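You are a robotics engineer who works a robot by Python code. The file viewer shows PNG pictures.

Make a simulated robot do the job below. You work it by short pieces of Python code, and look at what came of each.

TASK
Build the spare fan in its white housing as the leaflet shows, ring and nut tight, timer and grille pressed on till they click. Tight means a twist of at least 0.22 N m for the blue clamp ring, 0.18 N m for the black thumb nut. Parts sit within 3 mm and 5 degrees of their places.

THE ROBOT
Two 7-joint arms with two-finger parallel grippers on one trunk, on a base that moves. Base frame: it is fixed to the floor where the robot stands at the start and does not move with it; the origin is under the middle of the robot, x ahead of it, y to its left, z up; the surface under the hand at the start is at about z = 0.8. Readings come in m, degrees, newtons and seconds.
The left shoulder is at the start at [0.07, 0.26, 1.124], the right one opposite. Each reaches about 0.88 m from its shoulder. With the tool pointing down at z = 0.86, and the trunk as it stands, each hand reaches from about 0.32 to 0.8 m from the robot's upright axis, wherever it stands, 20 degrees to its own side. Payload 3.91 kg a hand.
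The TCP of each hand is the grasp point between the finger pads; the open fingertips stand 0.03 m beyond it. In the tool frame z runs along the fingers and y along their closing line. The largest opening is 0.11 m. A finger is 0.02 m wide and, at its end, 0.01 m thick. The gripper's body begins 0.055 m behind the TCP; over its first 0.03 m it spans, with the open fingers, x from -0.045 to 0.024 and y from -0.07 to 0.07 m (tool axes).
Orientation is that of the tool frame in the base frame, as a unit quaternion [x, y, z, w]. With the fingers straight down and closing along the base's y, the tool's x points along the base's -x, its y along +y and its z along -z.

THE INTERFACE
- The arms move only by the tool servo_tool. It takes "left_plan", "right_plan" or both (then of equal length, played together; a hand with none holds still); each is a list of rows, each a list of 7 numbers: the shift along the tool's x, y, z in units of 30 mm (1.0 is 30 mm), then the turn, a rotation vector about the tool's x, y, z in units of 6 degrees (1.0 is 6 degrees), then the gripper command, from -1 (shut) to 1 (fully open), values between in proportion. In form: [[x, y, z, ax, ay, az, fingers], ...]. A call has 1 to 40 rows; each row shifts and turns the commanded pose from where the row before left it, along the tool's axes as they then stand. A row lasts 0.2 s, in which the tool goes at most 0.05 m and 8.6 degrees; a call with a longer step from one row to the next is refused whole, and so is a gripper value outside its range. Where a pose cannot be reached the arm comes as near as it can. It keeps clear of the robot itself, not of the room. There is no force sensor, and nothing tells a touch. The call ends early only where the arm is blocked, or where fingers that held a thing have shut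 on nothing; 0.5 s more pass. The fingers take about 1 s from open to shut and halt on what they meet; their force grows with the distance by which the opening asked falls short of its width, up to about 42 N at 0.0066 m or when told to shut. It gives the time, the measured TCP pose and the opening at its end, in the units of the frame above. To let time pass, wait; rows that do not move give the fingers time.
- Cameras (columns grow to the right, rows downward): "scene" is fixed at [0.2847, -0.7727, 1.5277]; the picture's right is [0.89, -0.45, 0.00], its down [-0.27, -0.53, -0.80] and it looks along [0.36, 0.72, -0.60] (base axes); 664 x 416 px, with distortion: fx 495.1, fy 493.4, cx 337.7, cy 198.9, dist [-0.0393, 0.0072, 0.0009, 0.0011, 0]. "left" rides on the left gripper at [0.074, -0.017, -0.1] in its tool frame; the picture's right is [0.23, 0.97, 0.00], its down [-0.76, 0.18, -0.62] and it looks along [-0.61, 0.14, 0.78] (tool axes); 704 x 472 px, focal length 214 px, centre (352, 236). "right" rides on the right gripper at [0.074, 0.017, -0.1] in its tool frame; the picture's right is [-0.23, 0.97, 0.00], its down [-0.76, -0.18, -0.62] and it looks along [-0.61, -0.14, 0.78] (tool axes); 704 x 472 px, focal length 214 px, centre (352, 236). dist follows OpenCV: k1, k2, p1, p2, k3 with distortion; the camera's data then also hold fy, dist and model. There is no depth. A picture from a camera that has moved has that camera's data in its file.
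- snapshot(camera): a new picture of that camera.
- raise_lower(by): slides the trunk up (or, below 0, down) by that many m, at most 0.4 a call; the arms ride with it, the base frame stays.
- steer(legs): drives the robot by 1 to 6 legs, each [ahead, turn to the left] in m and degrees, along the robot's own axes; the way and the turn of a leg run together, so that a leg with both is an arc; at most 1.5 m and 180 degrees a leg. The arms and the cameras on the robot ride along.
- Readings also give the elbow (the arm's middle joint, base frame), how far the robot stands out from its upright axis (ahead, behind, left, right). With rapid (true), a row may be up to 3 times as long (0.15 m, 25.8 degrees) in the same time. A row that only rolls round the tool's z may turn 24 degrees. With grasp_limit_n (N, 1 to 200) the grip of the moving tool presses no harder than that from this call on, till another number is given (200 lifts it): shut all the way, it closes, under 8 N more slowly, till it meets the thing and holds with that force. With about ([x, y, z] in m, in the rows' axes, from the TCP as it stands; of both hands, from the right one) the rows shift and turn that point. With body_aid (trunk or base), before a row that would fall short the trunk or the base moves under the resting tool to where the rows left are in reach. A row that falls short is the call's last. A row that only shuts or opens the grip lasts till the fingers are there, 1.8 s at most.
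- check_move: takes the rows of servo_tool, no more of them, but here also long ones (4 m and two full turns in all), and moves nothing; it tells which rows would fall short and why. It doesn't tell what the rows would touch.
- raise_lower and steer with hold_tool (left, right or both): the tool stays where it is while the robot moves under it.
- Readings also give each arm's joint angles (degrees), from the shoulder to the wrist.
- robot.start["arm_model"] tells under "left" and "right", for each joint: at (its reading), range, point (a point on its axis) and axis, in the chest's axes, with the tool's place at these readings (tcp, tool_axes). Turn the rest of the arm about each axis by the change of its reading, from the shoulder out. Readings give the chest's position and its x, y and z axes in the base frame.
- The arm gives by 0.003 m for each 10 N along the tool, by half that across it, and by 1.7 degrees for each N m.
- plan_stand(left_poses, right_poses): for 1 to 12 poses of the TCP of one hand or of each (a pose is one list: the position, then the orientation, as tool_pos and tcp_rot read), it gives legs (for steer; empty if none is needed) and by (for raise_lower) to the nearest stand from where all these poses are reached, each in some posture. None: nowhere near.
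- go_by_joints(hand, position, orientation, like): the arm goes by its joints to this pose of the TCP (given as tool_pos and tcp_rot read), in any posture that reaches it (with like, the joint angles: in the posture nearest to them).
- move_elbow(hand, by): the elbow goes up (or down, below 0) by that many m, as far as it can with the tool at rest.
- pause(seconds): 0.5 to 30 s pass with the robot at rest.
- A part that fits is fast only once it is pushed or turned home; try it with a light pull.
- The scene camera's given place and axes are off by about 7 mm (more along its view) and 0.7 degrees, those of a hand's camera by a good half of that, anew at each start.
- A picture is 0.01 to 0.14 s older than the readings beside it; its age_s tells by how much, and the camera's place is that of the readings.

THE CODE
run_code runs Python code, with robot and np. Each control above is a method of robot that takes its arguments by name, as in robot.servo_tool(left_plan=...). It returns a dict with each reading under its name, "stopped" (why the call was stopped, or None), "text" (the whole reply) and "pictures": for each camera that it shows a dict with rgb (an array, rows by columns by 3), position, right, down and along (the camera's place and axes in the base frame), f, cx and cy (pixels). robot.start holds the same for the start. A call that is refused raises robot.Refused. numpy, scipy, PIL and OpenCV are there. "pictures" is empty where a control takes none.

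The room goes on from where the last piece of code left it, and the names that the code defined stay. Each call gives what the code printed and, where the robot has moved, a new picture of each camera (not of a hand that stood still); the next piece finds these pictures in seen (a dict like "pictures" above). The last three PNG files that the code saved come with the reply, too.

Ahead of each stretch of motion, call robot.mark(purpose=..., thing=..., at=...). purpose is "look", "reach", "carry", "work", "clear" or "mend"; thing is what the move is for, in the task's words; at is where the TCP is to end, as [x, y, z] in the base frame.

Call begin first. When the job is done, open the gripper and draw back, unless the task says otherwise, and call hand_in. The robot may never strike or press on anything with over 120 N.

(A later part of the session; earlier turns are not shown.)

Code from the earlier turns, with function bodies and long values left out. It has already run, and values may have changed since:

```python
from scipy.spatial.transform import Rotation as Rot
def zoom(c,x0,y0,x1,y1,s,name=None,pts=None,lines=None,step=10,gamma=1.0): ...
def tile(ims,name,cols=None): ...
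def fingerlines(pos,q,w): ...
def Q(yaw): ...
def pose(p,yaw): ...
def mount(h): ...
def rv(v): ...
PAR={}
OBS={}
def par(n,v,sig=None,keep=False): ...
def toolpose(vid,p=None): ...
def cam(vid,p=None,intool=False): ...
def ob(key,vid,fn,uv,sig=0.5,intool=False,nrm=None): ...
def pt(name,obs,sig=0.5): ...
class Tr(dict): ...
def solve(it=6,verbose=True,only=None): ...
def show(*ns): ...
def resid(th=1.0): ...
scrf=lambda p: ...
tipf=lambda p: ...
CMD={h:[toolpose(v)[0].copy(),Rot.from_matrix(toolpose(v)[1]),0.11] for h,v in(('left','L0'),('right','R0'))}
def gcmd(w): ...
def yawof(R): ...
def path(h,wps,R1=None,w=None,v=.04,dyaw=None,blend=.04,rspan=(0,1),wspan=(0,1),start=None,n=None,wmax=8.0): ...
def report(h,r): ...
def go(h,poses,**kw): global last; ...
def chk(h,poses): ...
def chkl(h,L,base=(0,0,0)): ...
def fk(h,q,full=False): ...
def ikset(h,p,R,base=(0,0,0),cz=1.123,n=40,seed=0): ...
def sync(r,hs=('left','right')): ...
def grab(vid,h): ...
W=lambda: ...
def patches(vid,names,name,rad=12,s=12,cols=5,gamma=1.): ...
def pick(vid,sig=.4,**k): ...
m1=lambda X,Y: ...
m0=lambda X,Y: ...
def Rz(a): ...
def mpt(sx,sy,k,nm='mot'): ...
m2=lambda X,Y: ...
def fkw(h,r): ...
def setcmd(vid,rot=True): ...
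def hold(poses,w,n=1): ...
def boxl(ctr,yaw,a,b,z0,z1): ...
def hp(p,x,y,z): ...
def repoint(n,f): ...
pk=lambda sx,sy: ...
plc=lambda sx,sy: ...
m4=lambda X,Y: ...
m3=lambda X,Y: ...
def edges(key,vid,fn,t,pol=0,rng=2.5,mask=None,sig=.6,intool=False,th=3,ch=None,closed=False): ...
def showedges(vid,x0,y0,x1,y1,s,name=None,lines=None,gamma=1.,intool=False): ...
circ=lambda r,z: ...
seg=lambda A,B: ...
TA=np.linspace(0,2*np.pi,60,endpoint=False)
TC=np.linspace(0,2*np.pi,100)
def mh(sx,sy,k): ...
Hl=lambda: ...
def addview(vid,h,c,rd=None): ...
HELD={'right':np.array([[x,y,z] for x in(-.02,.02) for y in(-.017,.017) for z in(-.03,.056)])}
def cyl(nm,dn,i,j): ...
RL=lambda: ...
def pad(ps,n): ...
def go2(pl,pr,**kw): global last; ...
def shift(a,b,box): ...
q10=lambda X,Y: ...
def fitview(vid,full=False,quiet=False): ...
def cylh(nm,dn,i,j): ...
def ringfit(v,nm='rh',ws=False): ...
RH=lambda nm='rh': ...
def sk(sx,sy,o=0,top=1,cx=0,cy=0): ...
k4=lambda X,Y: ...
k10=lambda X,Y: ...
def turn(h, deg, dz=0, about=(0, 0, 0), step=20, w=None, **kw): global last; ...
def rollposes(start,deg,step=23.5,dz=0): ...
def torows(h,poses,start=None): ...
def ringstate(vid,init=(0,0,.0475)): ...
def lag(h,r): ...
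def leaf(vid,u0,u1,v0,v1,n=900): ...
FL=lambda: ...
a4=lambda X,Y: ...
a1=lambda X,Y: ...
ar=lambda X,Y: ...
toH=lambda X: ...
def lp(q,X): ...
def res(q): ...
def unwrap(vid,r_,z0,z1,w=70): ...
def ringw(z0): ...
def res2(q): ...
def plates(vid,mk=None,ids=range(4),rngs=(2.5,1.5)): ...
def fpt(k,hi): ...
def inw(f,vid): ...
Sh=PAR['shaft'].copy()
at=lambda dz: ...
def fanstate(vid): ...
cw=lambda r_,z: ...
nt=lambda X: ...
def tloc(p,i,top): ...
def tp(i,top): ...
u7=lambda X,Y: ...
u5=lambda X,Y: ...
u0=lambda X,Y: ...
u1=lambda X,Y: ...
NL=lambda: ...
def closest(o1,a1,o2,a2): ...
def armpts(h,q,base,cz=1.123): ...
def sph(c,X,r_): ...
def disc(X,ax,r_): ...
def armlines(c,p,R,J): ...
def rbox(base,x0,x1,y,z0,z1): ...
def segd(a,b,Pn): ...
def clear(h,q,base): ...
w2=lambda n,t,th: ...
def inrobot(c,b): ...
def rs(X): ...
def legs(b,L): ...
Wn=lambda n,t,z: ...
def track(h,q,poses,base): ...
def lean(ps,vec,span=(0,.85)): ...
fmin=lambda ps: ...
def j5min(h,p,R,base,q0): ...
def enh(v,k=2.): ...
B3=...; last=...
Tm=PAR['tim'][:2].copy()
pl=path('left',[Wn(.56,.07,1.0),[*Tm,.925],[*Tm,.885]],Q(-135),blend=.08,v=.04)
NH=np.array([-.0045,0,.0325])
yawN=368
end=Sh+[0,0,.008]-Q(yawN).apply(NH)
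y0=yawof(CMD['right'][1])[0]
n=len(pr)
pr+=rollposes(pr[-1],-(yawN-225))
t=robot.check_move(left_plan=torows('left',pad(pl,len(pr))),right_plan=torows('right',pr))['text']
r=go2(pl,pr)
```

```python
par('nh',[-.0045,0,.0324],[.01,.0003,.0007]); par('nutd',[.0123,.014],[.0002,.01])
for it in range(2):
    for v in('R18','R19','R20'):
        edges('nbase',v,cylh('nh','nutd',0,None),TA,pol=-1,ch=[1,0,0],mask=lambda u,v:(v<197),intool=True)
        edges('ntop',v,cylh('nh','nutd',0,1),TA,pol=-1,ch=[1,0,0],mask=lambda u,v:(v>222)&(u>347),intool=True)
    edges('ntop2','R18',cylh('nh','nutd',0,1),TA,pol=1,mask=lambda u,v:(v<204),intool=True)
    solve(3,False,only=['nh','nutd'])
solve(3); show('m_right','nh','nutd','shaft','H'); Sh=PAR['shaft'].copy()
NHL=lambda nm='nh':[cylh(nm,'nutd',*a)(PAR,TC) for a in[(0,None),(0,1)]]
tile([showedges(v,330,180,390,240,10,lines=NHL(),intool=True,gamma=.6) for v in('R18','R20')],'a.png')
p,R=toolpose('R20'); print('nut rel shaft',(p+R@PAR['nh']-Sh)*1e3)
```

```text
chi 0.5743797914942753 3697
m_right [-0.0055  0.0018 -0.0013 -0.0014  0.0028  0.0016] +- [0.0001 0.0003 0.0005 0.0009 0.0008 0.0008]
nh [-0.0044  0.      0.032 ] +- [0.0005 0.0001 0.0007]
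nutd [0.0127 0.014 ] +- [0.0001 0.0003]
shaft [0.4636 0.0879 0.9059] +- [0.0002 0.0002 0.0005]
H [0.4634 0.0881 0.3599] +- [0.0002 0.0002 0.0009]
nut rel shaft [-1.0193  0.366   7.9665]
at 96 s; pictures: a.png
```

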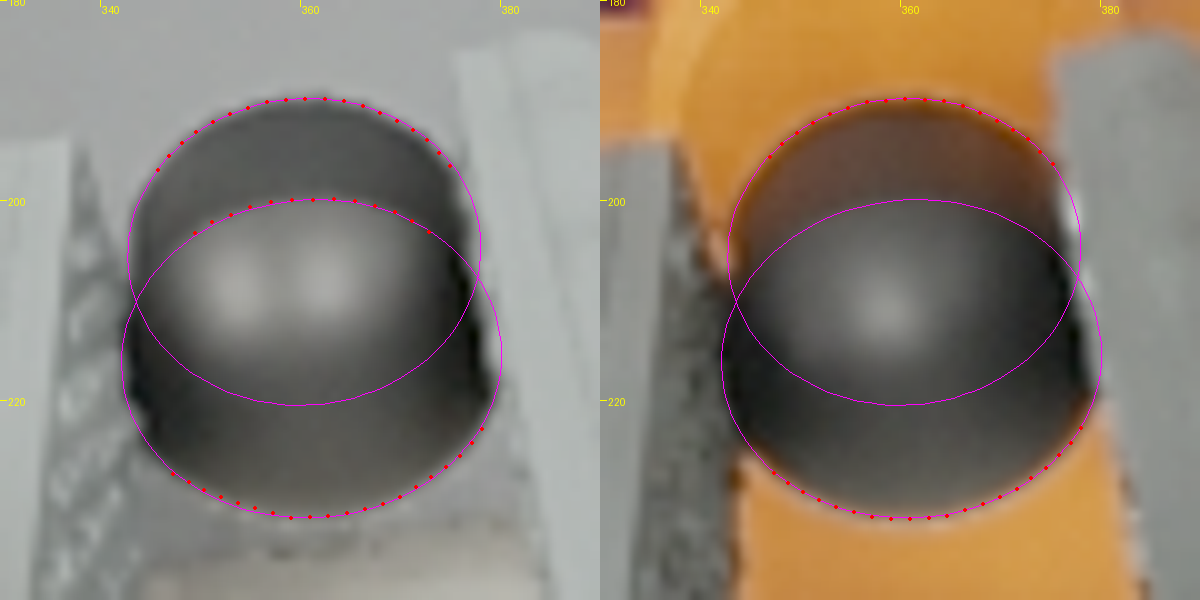

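```python
setcmd('R20'); Rt=Q(8); NH=PAR['nh'].copy(); at=lambda dz:Sh+[0,0,dz]-Rt.apply(NH)
def nutstate(vid,ref='R20'):
    grab(vid,'right'); p,R=fitview(vid); print('   nut rel shaft',np.round((p+R@NH-PAR['shaft'])*1e3,2),'shift in hand',shift(ref,vid,(348,222,376,237)),shift(ref,vid,(349,184,372,195))); return p[2]-CMD['right'][0][2]
r=go('right',path('right',[at(.004),at(-.003)],Rt,v=.003,blend=.002,rspan=(0,.3))); e=nutstate('R21')
if e<.0018:
    r=go('right',path('right',[at(-.0065)],v=.003)); e=nutstate('R22')
```

```text
cmd shift mm [-1.   0.2 -0.7]
right t 97.3 pos [0.4608 0.0869 0.9354] ypr [ 8.26  0.32 -0.37] | err mm [ 1.6 -0.4  0.6] deg [-0.37  0.32  0.26] w 0.0241 j [127.2, -18.7, -117.2, 99.4, -45.0, 28.9, -149.1] stop None
R21 cam-vs-tcp mm [-1.7  1.4  1.2] [ 0.11 -0.1  -0.23]
R21 n [0, 14, 11, 17] rms [0.22, 0.0, 0.08, 0.18, 0.16] tool [0.4599 0.0875 0.9353] -cmd mm [0.6 0.3 0.5] rot-cmd [-0.32  0.24  0.18] ypr [ 8.18  0.23 -0.32]
   nut rel shaft [ 0.51  0.1  -2.5 ] shift in hand [ 0.11 -0.01] [ 0.24 -0.03]
right t 98.0 pos [0.4595 0.0873 0.9326] ypr [ 8.26  0.2  -0.36] | err mm [0.3 0.  1.3] deg [-0.36  0.2   0.26] w 0.0241 j [126.8, -18.9, -117.4, 99.3, -44.9, 28.5, -149.0] stop None
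R22 cam-vs-tcp mm [-1.3  1.  -0.5] [ 0.07  0.01 -0.21]
R22 n [0, 13, 11, 17] rms [0.23, 0.0, 0.08, 0.14, 0.16] tool [0.4598 0.0878 0.9321] -cmd mm [0.5 0.5 0.8] rot-cmd [-0.32  0.17  0.17] ypr [ 8.18  0.17 -0.32]
   nut rel shaft [ 0.41  0.38 -5.76] shift in hand [ 0.04 -0.06] [ 0.64 -0.03]
at 98 s; pictures: scene, right
```

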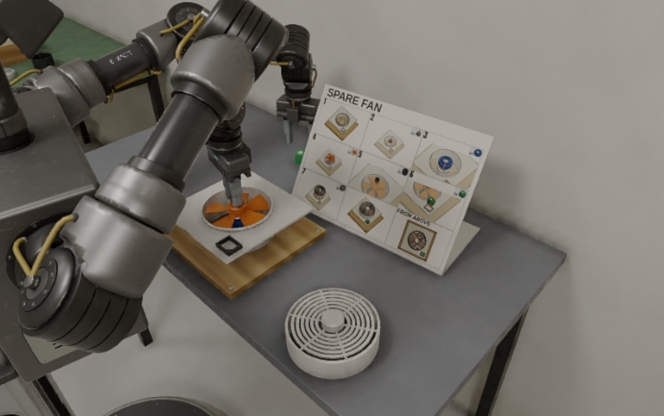

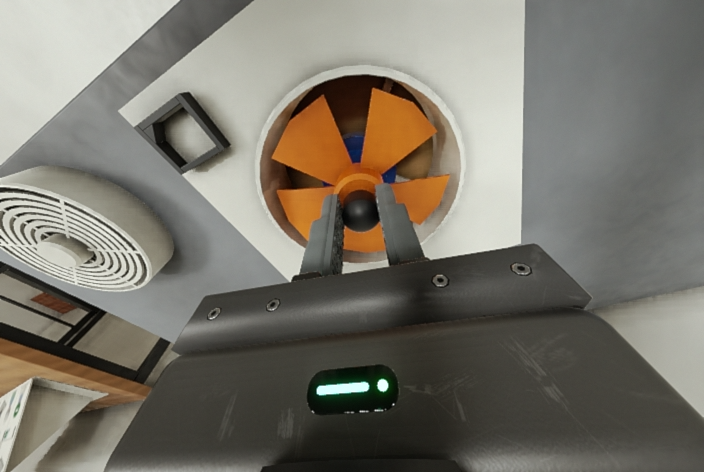

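```python
robot.mark(purpose='work',thing='black thumb nut',at=[float(Sh[0]),float(Sh[1]),.925])
r=go('right',path('right',[at(-.0105)],v=.003)); e=nutstate('R23')
```

```text
right t 98.6 pos [0.4587 0.0871 0.9304] ypr [ 8.26  0.32 -0.37] | err mm [-0.5 -0.2  3.1] deg [-0.37  0.32  0.26] w 0.0241 j [126.5, -19.0, -117.6, 99.3, -44.9, 28.2, -149.0] stop None
R23 cam-vs-tcp mm [0.2 0.9 0.1] [ 0.07 -0.16 -0.24]
R23 n [0, 13, 11, 16] rms [0.26, 0.0, 0.09, 0.11, 0.14] tool [0.4593 0.0876 0.9297] -cmd mm [0.  0.3 2.3] rot-cmd [-0.32  0.21  0.17] ypr [ 8.17  0.21 -0.32]
   nut rel shaft [-0.09  0.13 -8.19] shift in hand [-0.04 -0.24] [ 0.47 -0.13]
at 99 s; pictures: scene
```

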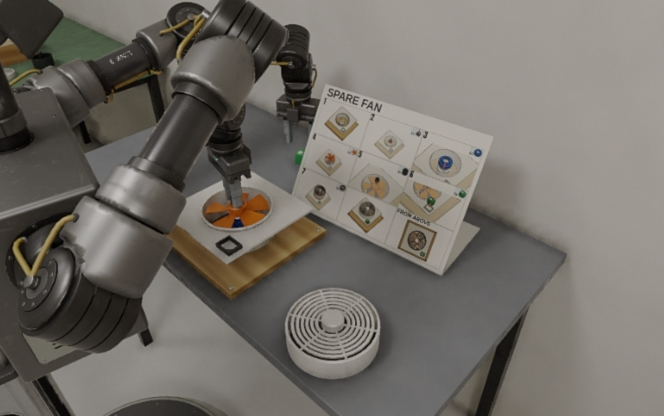

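```python
def turn2(h,deg,dz,about,**kw):
    for step in(20,12,8.4):
        try: return turn(h,deg,dz,about,step=step,**kw)
        except robot.Refused as e: print(step,e)
r=turn2('right',160,.0007,(-.0044,0),grasp_limit_n=20); e=nutstate('R24')
tile([zoom(cam(v),315,160,405,250,7,lines=[cw(.017,.8928)],gamma=.6) for v in('R23','R24')],'a.png')
```

```text
right t 100.8 pos [0.4669 0.0908 0.93  ] ypr [-151.76    0.33   -0.08] | err mm [-0.6  0.8  3.4] deg [-0.08  0.33  0.24] w 0.024 j [112.5, -15.2, -102.1, 94.2, -70.1, 20.5, 0.6] stop None
R24 cam-vs-tcp mm [-0.6 -0.3 -1.3] [ 0.01 -0.07 -0.2 ]
R24 n [0, 16, 0, 20] rms [0.3, 0.0, 0.04, 0.0, 0.11] tool [0.4678 0.0901 0.9292] -cmd mm [0.3 0.1 2.6] rot-cmd [-0.06  0.29  0.19] ypr [-151.81    0.29   -0.06]
Traceback (most recent call last):
  File "code77", line 6, in <module>
    r=turn2('right',160,.0007,(-.0044,0),grasp_limit_n=20); e=nutstate('R24')
                                                              ~~~~~~~~^^^^^^^
  File "code75", line 4, in nutstate
    grab(vid,'right'); p,R=fitview(vid); print('   nut rel shaft',np.round((p+R@NH-PAR['shaft'])*1e3,2),'shift in hand',shift(ref,vid,(348,222,376,237)),shift(ref,vid,(349,184,372,195))); return p[2]-CMD['right'][0][2]
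                                                                                                                                                         ~~~~~^^^^^^^^^^^^^^^^^^^^^^^^^^^
  File "code28", line 5, in shift
    M=np.eye(2,3,dtype=np.float32); cc,M=cv2.findTransformECC(A,B,M,cv2.MOTION_TRANSLATION,(3,100,1e-6)); return np.round(M[:,2],2)
                                         ~~~~~~~~~~~~~~~~~~~~^^^^^^^^^^^^^^^^^^^^^^^^^^^^^^^^^^^^^^^^^^^
cv2.error: OpenCV(4.12.0) /io/opencv/modules/video/src/ecc.cpp:589: error: (-7:Iterations do not converge) The algorithm stopped before its convergence. The correlation is going to be minimized. Images may be uncorrelated or non-overlapped in function 'findTransformECC'
at 101 s; pictures: scene, right
```

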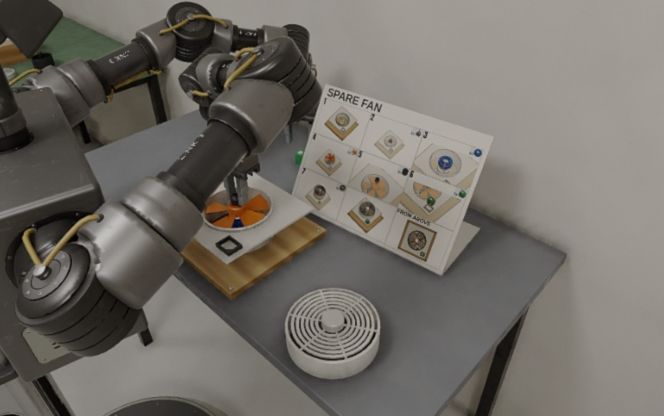

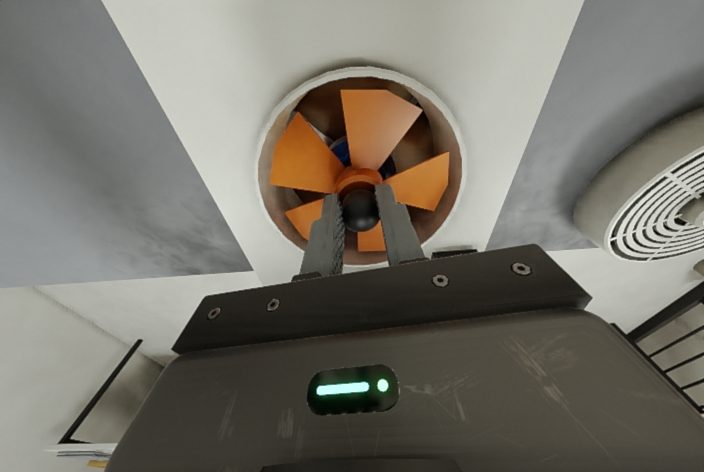

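```python
def nutfit(vid):
    nm='nz'+vid; par(nm,[toolpose(vid)[0][2]-.032,0,0],[.003,.00005,.0005]); R=toolpose(vid)[1]
    def f(top): return lambda p,t:np.r_[p['shaft'][:2],0]+p[nm][1]*R[:,0]+p[nm][2]*R[:,1]+np.stack([p['nutd'][0]*np.cos(t),p['nutd'][0]*np.sin(t),p[nm][0]+top*p['nutd'][1]+0*t],-1)
    for rg in(3,2,1.5):
        edges('nbase',vid,f(0),TA,pol=-1,ch=[1,0,0],mask=lambda u,v:(v<v.min()+6),rng=rg); edges('ntop',vid,f(1),TA,pol=-1,ch=[1,0,0],mask=lambda u,v:(v>v.max()-6),rng=rg,th=6); solve(2,False,only=[nm])
    for k in('nbase','ntop'): OBS.pop((k,vid),None)
    print('  ',vid,'nut above hub mm %.2f'%((PAR[nm][0]-.8928)*1e3),'below TCP %.2f'%((toolpose(vid)[0][2]-PAR[nm][0])*1e3))
    return zoom(cam(vid),320,160,400,245,6,lines=[cw(.017,.8928),f(0)(PAR,TC),f(1)(PAR,TC)],gamma=.6)
def nutstate(vid):
    grab(vid,'right'); p,R=fitview(vid); return nutfit(vid)
tile([nutfit(v) for v in('R22','R23','R24')],'a.png')
```

```text
R22 nut above hub mm 8.03 below TCP 31.25
   R23 nut above hub mm 4.64 below TCP 32.22
   R24 nut above hub mm 4.38 below TCP 32.05
at 101 s; pictures: a.png
```

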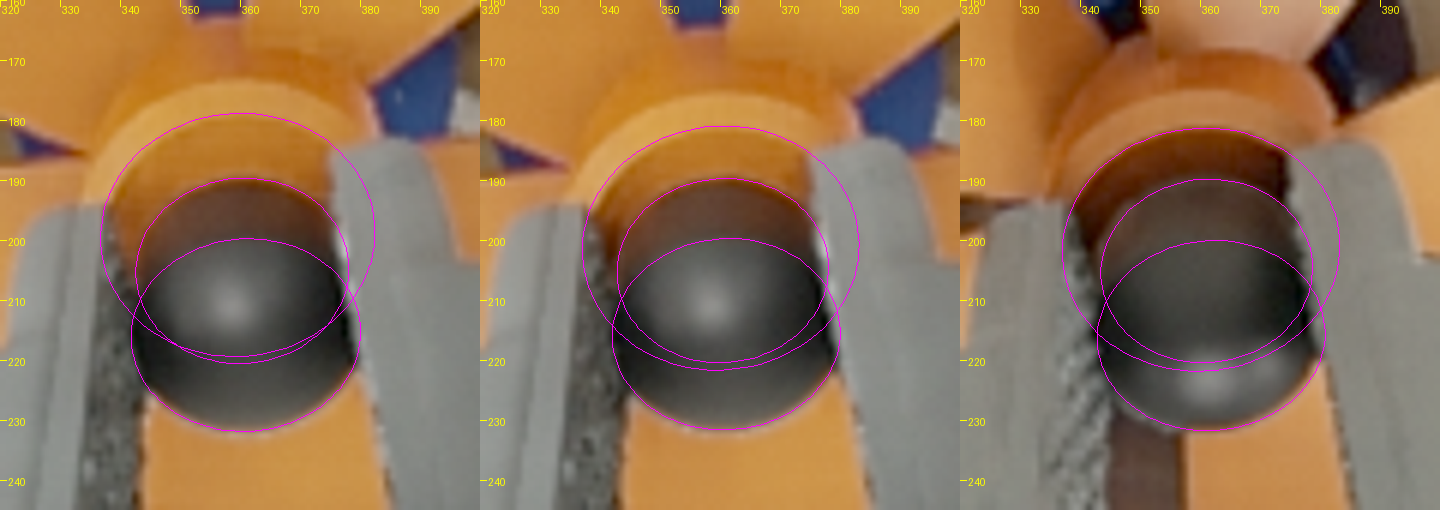

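```python
r=turn2('right',162,0,(-.0044,0)); nutstate('R25').save('a.png'); print([l for l in r['text'].split('\n') if 'allow' in l])
```

```text
right t 103.2 pos [0.4596 0.0849 0.9283] ypr [46.41 -0.05 -0.11] | err mm [-0.9  0.2  1.7] deg [-0.11 -0.04  0.41] w 0.024 j [112.2, -14.6, -101.1, 96.6, -70.7, 19.5, 164.2] stop None
R25 cam-vs-tcp mm [0.6 0.5 2. ] [ 0.09  0.08 -0.02]
R25 n [1, 18, 7, 14] rms [0.23, 0.0, 0.16, 0.22, 0.11] tool [0.4605 0.0848 0.9288] -cmd mm [-0.   0.   2.1] rot-cmd [-0.04  0.01  0.38] ypr [46.38  0.01 -0.04]
   R25 nut above hub mm 3.45 below TCP 32.52
["right joints allow a turn about the tool's z of: [10.0, -160.0]"]
at 103 s; pictures: scene, right, a.png
```

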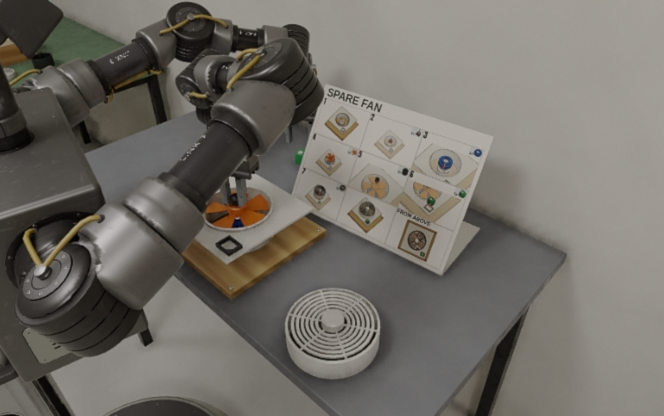

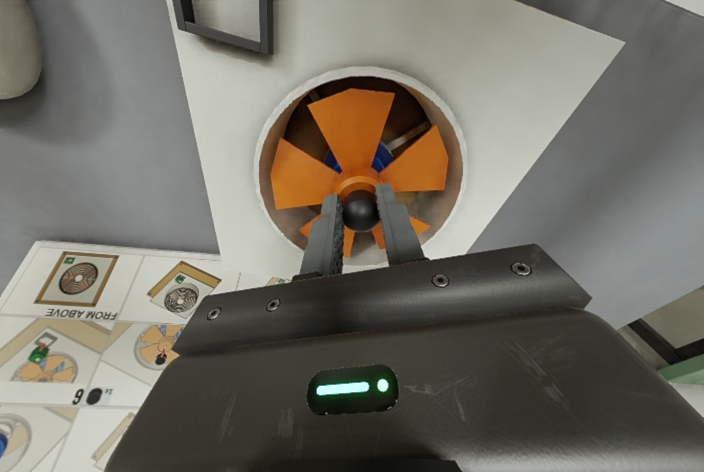

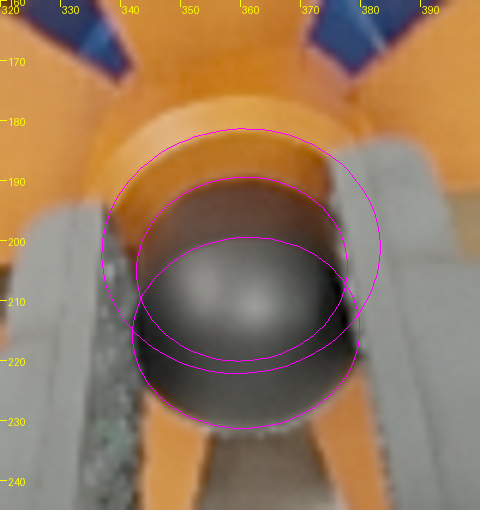

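```python
p,R,w=CMD['right']; p1=p+[0,0,.002]; p2=np.r_[Sh[:2],p1[2]]
ps=[(p1,R,0),(p1,R,.036),(p2,R*Rot.from_euler('z',-8,degrees=True),.036)]
ps+=rollposes(ps[-1],-316); ps=hold(ps,0)
t=robot.check_move(right_plan=torows('right',ps))['text']; print(t); assert 'every row' in t
r=go('right',ps); I=[nutstate('R26')]
for k in(27,28):
    r=turn('right',161,.0006,step=23); I.append(nutstate('R%d'%k))
    if r['right_gripper_width']<.0236 or lag('right',r)>.9: break
tile(I,'a.png')
```

```text
every row is in reach
right t 108.9 pos [0.4646 0.0882 0.9285] ypr [10.1  -0.11  0.01] | err mm [ 1.   0.3 -0.1] deg [ 0.01 -0.11  0.1 ] w 0.0246 j [126.4, -18.9, -118.2, 98.9, -44.5, 27.9, -151.3] stop None
R26 cam-vs-tcp mm [ 0.5  1.1 -0. ] [-0.03 -0.09 -0.2 ]
R26 n [0, 14, 9, 17] rms [0.31, 0.0, 0.12, 0.15, 0.14] tool [0.4649 0.0882 0.9286] -cmd mm [ 1.3  0.3 -0. ] rot-cmd [-0.01 -0.16  0.  ] ypr [10.   -0.16 -0.01]
   R26 nut above hub mm 3.78 below TCP 32.04
right t 110.9 pos [0.4635 0.0872 0.9279] ypr [-150.93    0.28   -0.31] | err mm [-0.1 -0.7 -0.1] deg [-0.31  0.28  0.07] w 0.0246 j [112.5, -15.2, -102.0, 95.3, -70.1, 20.4, 0.8] stop None
R27 cam-vs-tcp mm [-1.3  0.1  1.3] [ 0.05 -0.08  0.02]
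R27 n [0, 15, 0, 20] rms [0.35, 0.0, 0.04, 0.0, 0.1] tool [0.4627 0.0875 0.9282] -cmd mm [-0.9 -0.4  0.2] rot-cmd [-0.33  0.24  0.07] ypr [-150.93    0.24   -0.33]
   R27 nut above hub mm 3.25 below TCP 32.15
right t 113.0 pos [0.4653 0.0886 0.9275] ypr [47.9   0.1  -0.05] | err mm [1.7 0.7 0.1] deg [-0.05  0.1  -0.1 ] w 0.0245 j [111.3, -14.8, -100.7, 95.1, -71.7, 19.1, 161.3] stop None
R28 cam-vs-tcp mm [-0.6  1.4  0.1] [ 0.12  0.01 -0.14]
R28 n [2, 17, 5, 15] rms [0.31, 0.22, 0.13, 0.06, 0.05] tool [0.4646 0.0888 0.9277] -cmd mm [1.  0.9 0.3] rot-cmd [ 0.03  0.11 -0.13] ypr [47.87  0.11  0.03]
   R28 nut above hub mm 2.55 below TCP 32.37
at 113 s; pictures: scene, right, a.png
```

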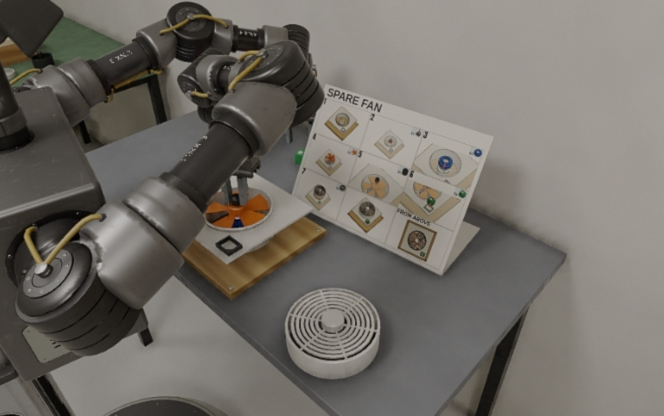

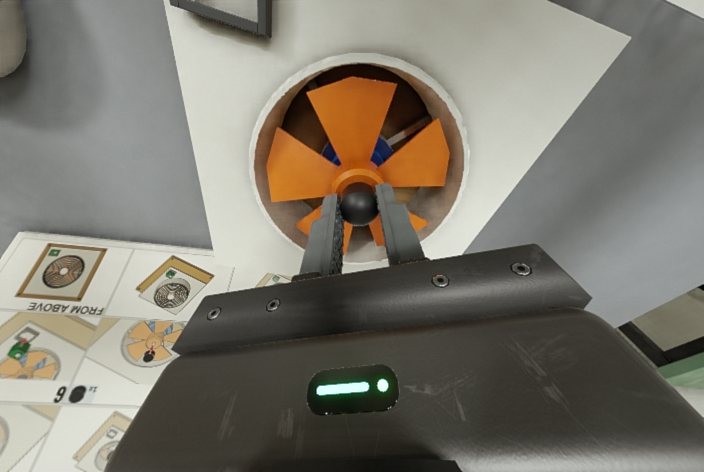

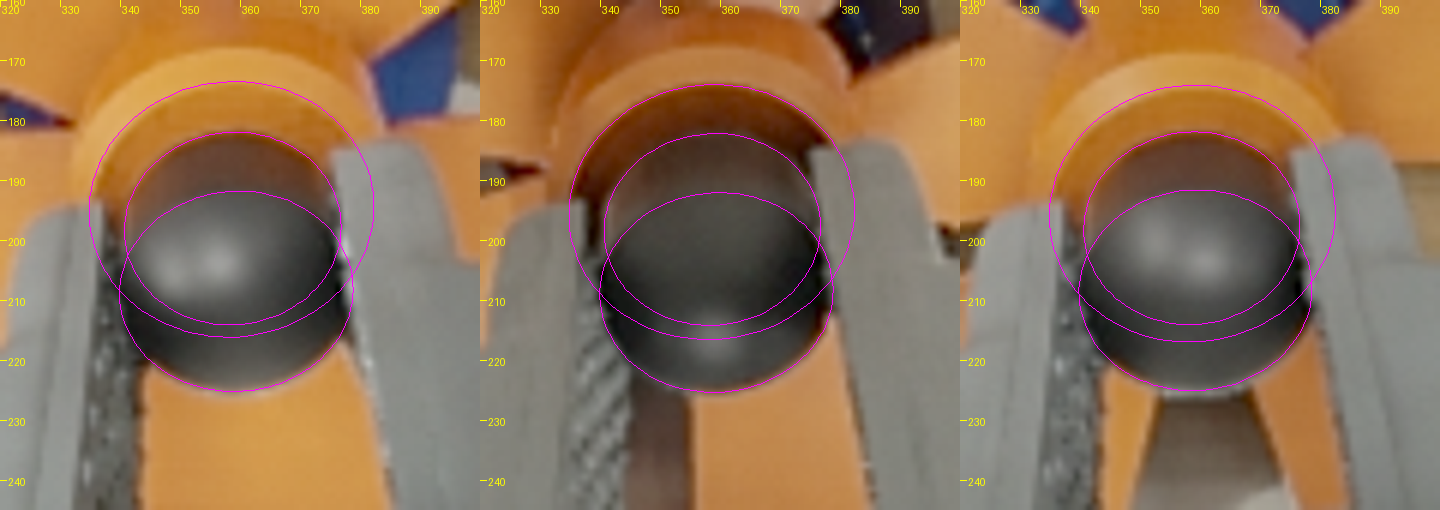

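```python
KR=29
def stroke(parts=(161,161)):
    global KR
    p,R,w=CMD['right']; tot=sum(parts)
    ps=[(p,R,.036)]; ps+=rollposes(ps[-1],-322); ps=hold(ps,0)
    r=go('right',ps); I=[nutstate('R%d'%KR)]; p,R=toolpose('R%d'%KR); ab=R.T@(Sh-p); print('about',ab*1e3); w0=r['right_gripper_width']; KR+=1; stop=False
    for a in parts:
        r=turn('right',a,a/360*.001,ab[:2]*[1,0],step=23); I.append(nutstate('R%d'%KR)); KR+=1
        if r['right_gripper_width']<w0-.0005 or lag('right',r)>.7: stop=True; break
    tile(I,'a.png'); return stop
print(stroke((107,107,108)))
```

```text
right t 117.9 pos [0.4648 0.0883 0.9291] ypr [10.21  0.   -0.  ] | err mm [1.2 0.4 1.7] deg [-0.    0.    0.21] w 0.025 j [126.3, -19.2, -118.3, 98.9, -44.5, 27.8, -151.3] stop None
R29 cam-vs-tcp mm [-0.7  0.7 -1.9] [-0.1  -0.16 -0.2 ]
R29 n [0, 14, 9, 16] rms [0.34, 0.0, 0.06, 0.16, 0.16] tool [0.4647 0.0882 0.9275] -cmd mm [1.1 0.3 0.1] rot-cmd [-0.1  -0.12  0.11] ypr [10.11 -0.12 -0.1 ]
   R29 nut above hub mm 2.92 below TCP 31.79
about [ 1.1377 -0.0768 21.6292]
right t 119.5 pos [0.4638 0.087  0.9287] ypr [-96.97   0.11  -0.4 ] | err mm [1.5 0.4 1.6] deg [-0.4   0.11  0.03] w 0.025 j [115.3, -15.6, -105.2, 96.3, -65.3, 22.0, -51.6] stop None
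R30 cam-vs-tcp mm [-0.4  0.8 -0.7] [ 0.1   0.03 -0.02]
R30 n [15, 6, 7, 11] rms [0.36, 0.12, 0.07, 0.2, 0.07] tool [0.4636 0.0871 0.9272] -cmd mm [1.3 0.5 0.1] rot-cmd [-0.38  0.11  0.03] ypr [-96.97   0.11  -0.38]
   R30 nut above hub mm 2.19 below TCP 32.20
right t 121.3 pos [0.4638 0.089  0.927 ] ypr [155.76   0.    -0.  ] | err mm [2.4 0.8 0.2] deg [-0.    0.   -0.24] w 0.025 j [112.5, -15.1, -101.9, 95.8, -69.8, 19.8, 54.4] stop None
R31 cam-vs-tcp mm [-1.7  0.8  0.2] [ 0.02 -0.01 -0.04]
R31 n [16, 10, 7, 10] rms [0.31, 0.16, 0.03, 0.41, 0.05] tool [0.4627 0.0883 0.9269] -cmd mm [1.2 0.2 0.1] rot-cmd [ 0.04  0.01 -0.22] ypr [155.78   0.01   0.04]
   R31 nut above hub mm 2.17 below TCP 31.91
right t 122.9 pos [0.4631 0.0894 0.9261] ypr [48.16 -0.15 -0.06] | err mm [-0.1  0.8 -0.4] deg [-0.06 -0.15  0.16] w 0.025 j [110.5, -15.0, -99.8, 94.8, -73.3, 18.4, 160.8] stop None
R32 cam-vs-tcp mm [0.5 0.1 0.6] [-0.05  0.02 -0.19]
R32 n [1, 17, 5, 15] rms [0.25, 0.2, 0.09, 0.06, 0.11] tool [0.4642 0.0888 0.9267] -cmd mm [1.  0.2 0.1] rot-cmd [-0.09 -0.11  0.06] ypr [48.06 -0.11 -0.09]
   R32 nut above hub mm 1.65 below TCP 32.21
False
at 123 s; pictures: scene, a.png
```

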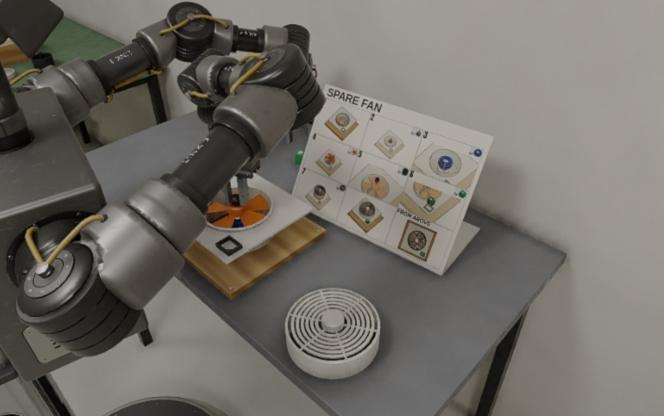

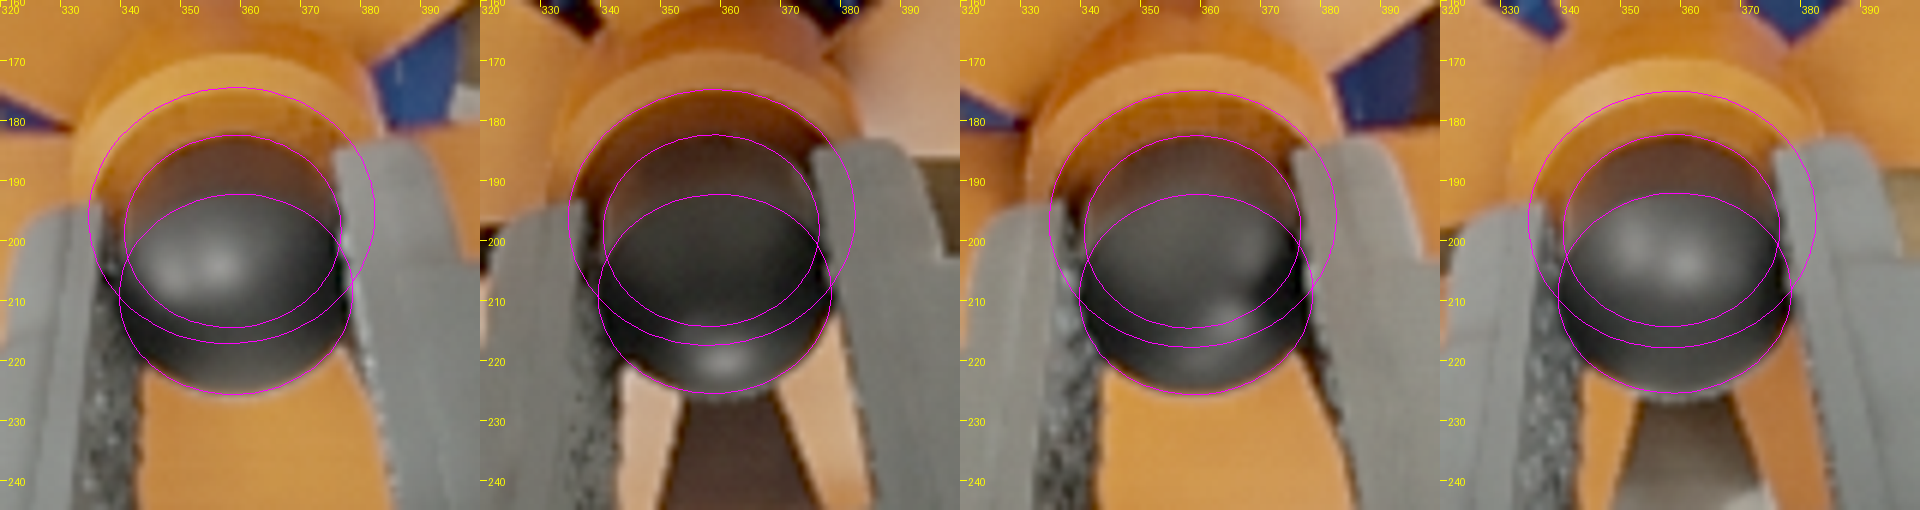

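```python
CMD['right'][0]=CMD['right'][0]+[.0011,.0003,.0001]
def stroke(parts=(161,161)):
    global KR
    p,R,w=CMD['right']
    ps=[(p,R,.036),(np.r_[Sh[:2],p[2]],R*Rot.from_euler('z',-8,degrees=True),.036)]; ps+=rollposes(ps[-1],-314); ps=hold(ps,0)
    r=go('right',ps); I=[nutstate('R%d'%KR)]; p,R=toolpose('R%d'%KR); ab=R.T@(Sh-p); print('about',ab*1e3); w0=r['right_gripper_width']; KR+=1; stop=False
    for a in parts:
        r=turn('right',a,a/360*.001,ab[:2]*[1,0],step=23); I.append(nutstate('R%d'%KR)); KR+=1
        if r['right_gripper_width']<w0-.0005 or lag('right',r)>.7: stop=True; break
    tile(I,'a.png'); return stop
print(stroke((161,161)))
```

```text
right t 128.5 pos [0.4638 0.088  0.9254] ypr [ 9.87 -0.25 -0.21] | err mm [ 0.2  0.1 -1.2] deg [-0.21 -0.25 -0.13] w 0.025 j [126.4, -19.2, -118.4, 99.0, -44.3, 27.8, -150.9] stop None
R33 cam-vs-tcp mm [-0.3  0.9  1.2] [ 0.02  0.09 -0.11]
R33 n [0, 13, 10, 16] rms [0.25, 0.0, 0.16, 0.12, 0.18] tool [0.4633 0.0881 0.9262] -cmd mm [-0.4  0.1 -0.4] rot-cmd [-0.17 -0.17 -0.19] ypr [ 9.81 -0.17 -0.17]
   R33 nut above hub mm 1.99 below TCP 31.45
about [-0.2753 -0.1201 20.3638]
right t 130.6 pos [0.4641 0.0883 0.9257] ypr [-150.93    0.22   -0.06] | err mm [-0.   0.2 -0.5] deg [-0.06  0.22  0.07] w 0.025 j [112.9, -15.2, -102.7, 95.5, -69.0, 20.4, 1.1] stop None
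R34 cam-vs-tcp mm [-0.1  1.1  0.6] [ 0.03 -0.06 -0.09]
R34 n [0, 15, 0, 19] rms [0.34, 0.0, 0.05, 0.0, 0.08] tool [0.464  0.0881 0.9259] -cmd mm [-0.1  0.  -0.3] rot-cmd [-0.08  0.2   0.02] ypr [-150.98    0.2    -0.08]
   R34 nut above hub mm 1.35 below TCP 31.72
right t 132.6 pos [0.4627 0.0872 0.9256] ypr [47.9   0.06 -0.15] | err mm [-1.  -0.6 -0.1] deg [-0.15  0.06 -0.1 ] w 0.025 j [111.2, -15.0, -100.8, 95.4, -71.7, 18.9, 161.6] stop None
R35 cam-vs-tcp mm [1.5 1.5 1.1] [ 0.03 -0.11 -0.06]
R35 n [0, 17, 6, 14] rms [0.3, 0.0, 0.14, 0.18, 0.08] tool [0.4634 0.0879 0.9254] -cmd mm [-0.3  0.1 -0.3] rot-cmd [-0.12 -0.02 -0.09] ypr [47.91 -0.02 -0.12]
   R35 nut above hub mm 0.71 below TCP 31.88
False
at 133 s; pictures: scene, a.png
```

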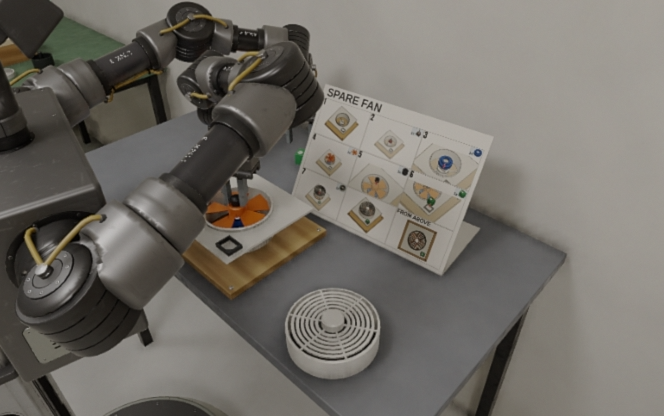

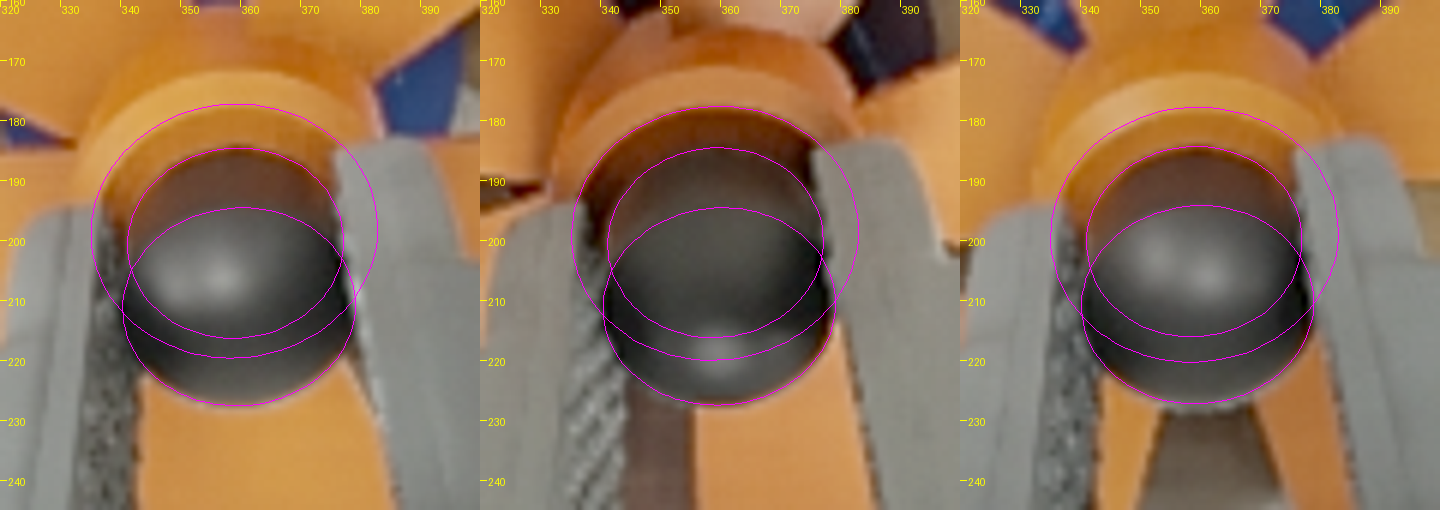

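```python
print(stroke((100,74,74,74)))
```

```text
right t 138.1 pos [0.464  0.0881 0.9255] ypr [10.1  -0.03 -0.34] | err mm [ 0.4  0.2 -0.2] deg [-0.34 -0.03  0.1 ] w 0.025 j [125.6, -19.1, -118.0, 98.7, -45.3, 27.5, -151.6] stop None
R36 cam-vs-tcp mm [0.4 1.4 0.1] [ 0.04  0.01 -0.1 ]
R36 n [0, 14, 9, 16] rms [0.28, 0.0, 0.08, 0.09, 0.13] tool [0.4643 0.0883 0.9251] -cmd mm [ 0.7  0.4 -0.7] rot-cmd [-0.32 -0.03  0.04] ypr [10.04 -0.03 -0.32]
   R36 nut above hub mm 1.16 below TCP 31.10
about [ 0.7383 -0.1699 19.1808]
right t 139.8 pos [0.4631 0.0871 0.9251] ypr [-89.84   0.24  -0.24] | err mm [ 0.2  0.  -0.4] deg [-0.24  0.24  0.16] w 0.025 j [115.1, -15.6, -105.7, 96.3, -64.6, 21.8, -58.5] stop None
R37 cam-vs-tcp mm [ 0.2  1.  -0.3] [ 0.22  0.   -0.09]
R37 n [16, 1, 6, 10] rms [0.29, 0.12, 0.12, 0.16, 0.12] tool [0.4638 0.0874 0.9246] -cmd mm [ 0.9  0.4 -0.8] rot-cmd [-0.16  0.23  0.12] ypr [-89.88   0.23  -0.16]
   R37 nut above hub mm 0.38 below TCP 31.45
right t 141.2 pos [0.4621 0.088  0.9238] ypr [-163.67    0.     -0.  ] | err mm [-0.1  0.4 -1.5] deg [-0.    0.    0.33] w 0.0246 j [111.7, -15.0, -101.4, 95.8, -70.7, 19.2, 13.8] stop None
R38 cam-vs-tcp mm [-0.6  1.  -0. ] [-0.04 -0.11 -0.14]
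R38 n [7, 16, 0, 19] rms [0.34, 0.2, 0.12, 0.0, 0.06] tool [0.4625 0.0877 0.9247] -cmd mm [ 0.3  0.1 -0.5] rot-cmd [-0.04 -0.03  0.31] ypr [-163.69   -0.03   -0.04]
   R38 nut above hub mm 0.58 below TCP 31.34
right t 142.6 pos [0.4624 0.0887 0.9243] ypr [122.61   0.06  -0.1 ] | err mm [-0.1  0.3 -0.8] deg [-0.1   0.06  0.61] w 0.0246 j [111.9, -15.2, -101.7, 95.4, -70.4, 19.4, 87.4] stop None
R39 cam-vs-tcp mm [-0.4  2.4  0.2] [ 0.11 -0.04 -0.08]
R39 n [17, 0, 5, 0] rms [0.27, 0.16, 0.0, 0.17, 0.0] tool [0.4625 0.0896 0.9244] -cmd mm [ 0.   1.2 -0.7] rot-cmd [-0.03  0.02  0.59] ypr [122.59   0.02  -0.03]
   R39 nut above hub mm 0.59 below TCP 30.98
right t 144.1 pos [0.4638 0.0879 0.9253] ypr [48.26  0.01 -0.26] | err mm [ 0.4 -0.4  0.5] deg [-0.26  0.01  0.26] w 0.0246 j [110.1, -14.9, -99.9, 95.1, -73.2, 18.2, 160.9] stop None
R40 cam-vs-tcp mm [-0.3 -0.4 -0.9] [-0.03  0.11 -0.19]
R40 n [1, 18, 6, 14] rms [0.24, 0.11, 0.15, 0.06, 0.09] tool [0.4629 0.0872 0.9242] -cmd mm [-0.5 -1.1 -0.7] rot-cmd [-0.29  0.07  0.22] ypr [48.22  0.07 -0.29]
   R40 nut above hub mm 0.31 below TCP 31.05
False
at 144 s; pictures: scene
```

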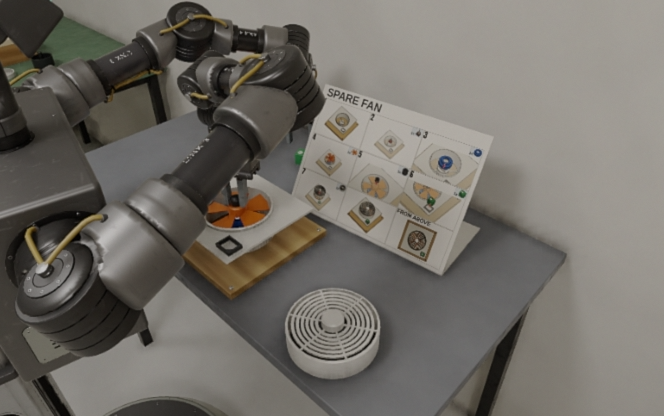

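```python
p,R,w=CMD['right']
r=go('right',[(p,R,0),(p,R,0)]+rollposes((p,R,0),1.2,step=.6),grasp_limit_n=42); I=[nutstate('R41')]
y1=yawof(Rot.from_matrix(toolpose('R41')[1]))[0]; print('lag',y1-yawof(CMD['right'][1])[0])
if y1-yawof(CMD['right'][1])[0]>.65:
    p,R,w=CMD['right']; r=go('right',[(p,R,.04)]); I.append(nutstate('R42'))
    print('spring back',y1-yawof(Rot.from_matrix(toolpose('R42')[1]))[0])
tile(I,'a.png')
```

```text
right t 145.0 pos [0.4639 0.0881 0.9253] ypr [47.39  0.07 -0.41] | err mm [ 0.5 -0.2  0.5] deg [-0.41  0.07  0.59] w 0.0239 j [110.0, -15.0, -99.8, 94.9, -73.5, 18.2, 161.6] stop None
R41 cam-vs-tcp mm [-1.3  0.2 -0.6] [ 0.03 -0.06 -0.09]
R41 n [1, 18, 5, 14] rms [0.24, 0.2, 0.15, 0.1, 0.07] tool [0.4629 0.0874 0.9242] -cmd mm [-0.5 -0.9 -0.7] rot-cmd [-0.38  0.06  0.58] ypr [47.38  0.06 -0.38]
   R41 nut above hub mm 0.36 below TCP 31.02
lag 0.5840920162775944
at 145 s; pictures: scene, a.png
```

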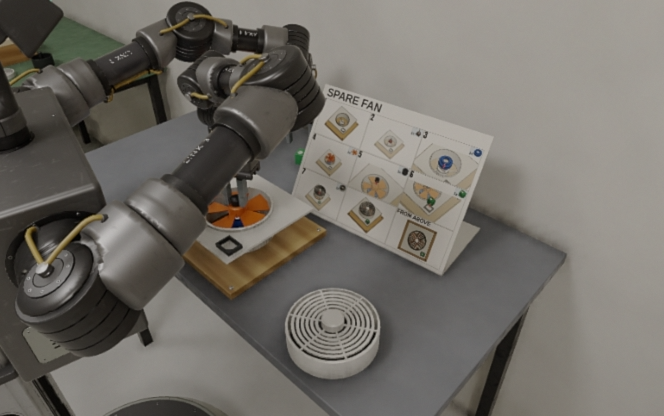

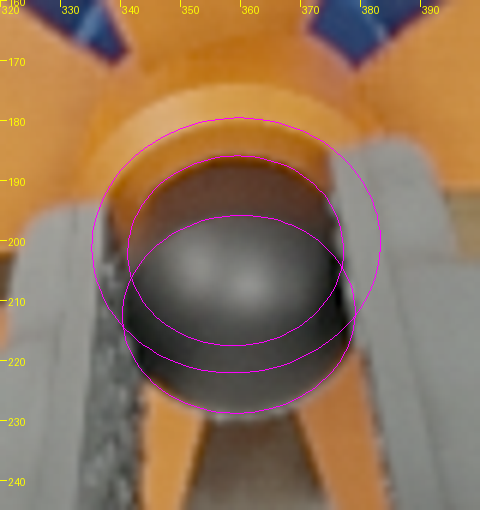

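```python
p,R,w=CMD['right']
r=go('right',rollposes((p,R,0),2.0,step=.7)); I=[nutstate('R43')]
y1=yawof(Rot.from_matrix(toolpose('R43')[1]))[0]; print('lag',y1-yawof(CMD['right'][1])[0])
if y1-yawof(CMD['right'][1])[0]>.5:
    robot.mark(purpose='clear',thing='black thumb nut',at=[float(Sh[0]),float(Sh[1]),.99])
    p,R,w=CMD['right']; r=go('right',[(p,R,.04)]); I.append(nutstate('R44'))
    print('spring back',y1-yawof(Rot.from_matrix(toolpose('R44')[1]))[0])
tile(I,'a.png')
```

```text
right t 146.0 pos [0.4641 0.0883 0.9253] ypr [45.03 -0.03 -0.36] | err mm [ 0.7 -0.   0.5] deg [-0.36 -0.03  0.23] w 0.0239 j [111.3, -15.2, -101.0, 95.2, -71.7, 19.1, 164.4] stop None
R43 cam-vs-tcp mm [-1.8  0.   0.4] [-0.05  0.21 -0.1 ]
R43 n [0, 18, 3, 15] rms [0.27, 0.0, 0.12, 0.07, 0.05] tool [0.4632 0.0878 0.9242] -cmd mm [-0.2 -0.6 -0.7] rot-cmd [-0.36  0.08  0.23] ypr [45.03  0.08 -0.36]
   R43 nut above hub mm 0.43 below TCP 30.93
lag 0.22726269770498675
at 146 s; pictures: scene, a.png
```

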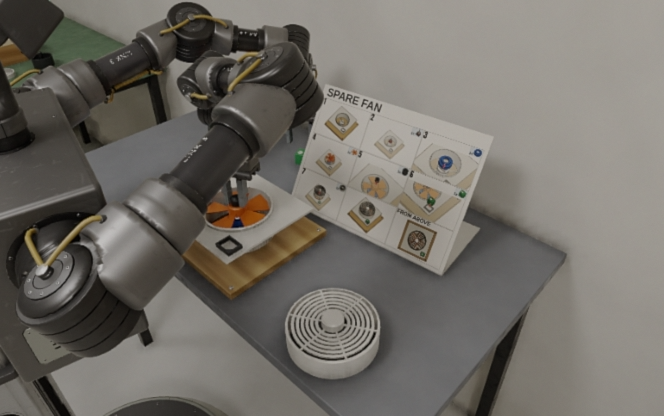

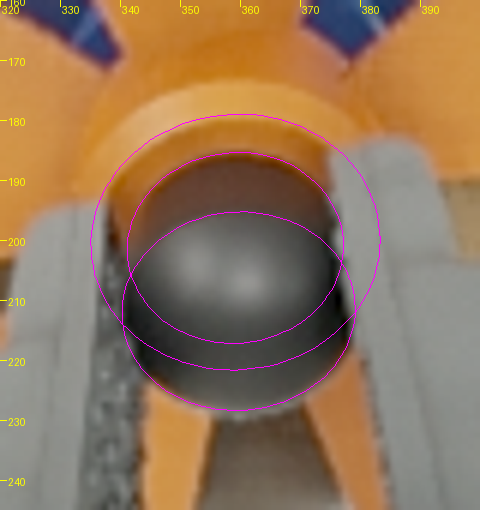

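```python
p,R,w=CMD['right']; r=go('right',[(p,R,.036)]); I=[nutstate('R44')]
print('spring back',y1-yawof(Rot.from_matrix(toolpose('R44')[1]))[0])
tile([nutfit('R35'),nutfit('R40'),nutfit('R43')]+I,'a.png')
```

```text
right t 146.8 pos [0.4626 0.0882 0.9239] ypr [45.03  0.12 -0.3 ] | err mm [-0.8 -0.1 -0.9] deg [-0.3   0.12  0.23] w 0.036 j [111.3, -15.2, -101.0, 95.2, -71.6, 19.1, 164.5] stop None
R44 cam-vs-tcp mm [0.3 2.1 0.7] [ 0.02 -0.06 -0.03]
R44 n [0, 18, 3, 15] rms [0.26, 0.0, 0.08, 0.11, 0.06] tool [0.4626 0.0887 0.9239] -cmd mm [-0.8  0.4 -1. ] rot-cmd [-0.29  0.09  0.22] ypr [45.02  0.09 -0.29]
   R44 nut above hub mm 0.44 below TCP 30.61
spring back 0.008057824798264335
   R35 nut above hub mm 0.71 below TCP 31.88
   R40 nut above hub mm 0.31 below TCP 31.05
   R43 nut above hub mm 0.43 below TCP 30.93
at 147 s; pictures: scene, right, a.png
```

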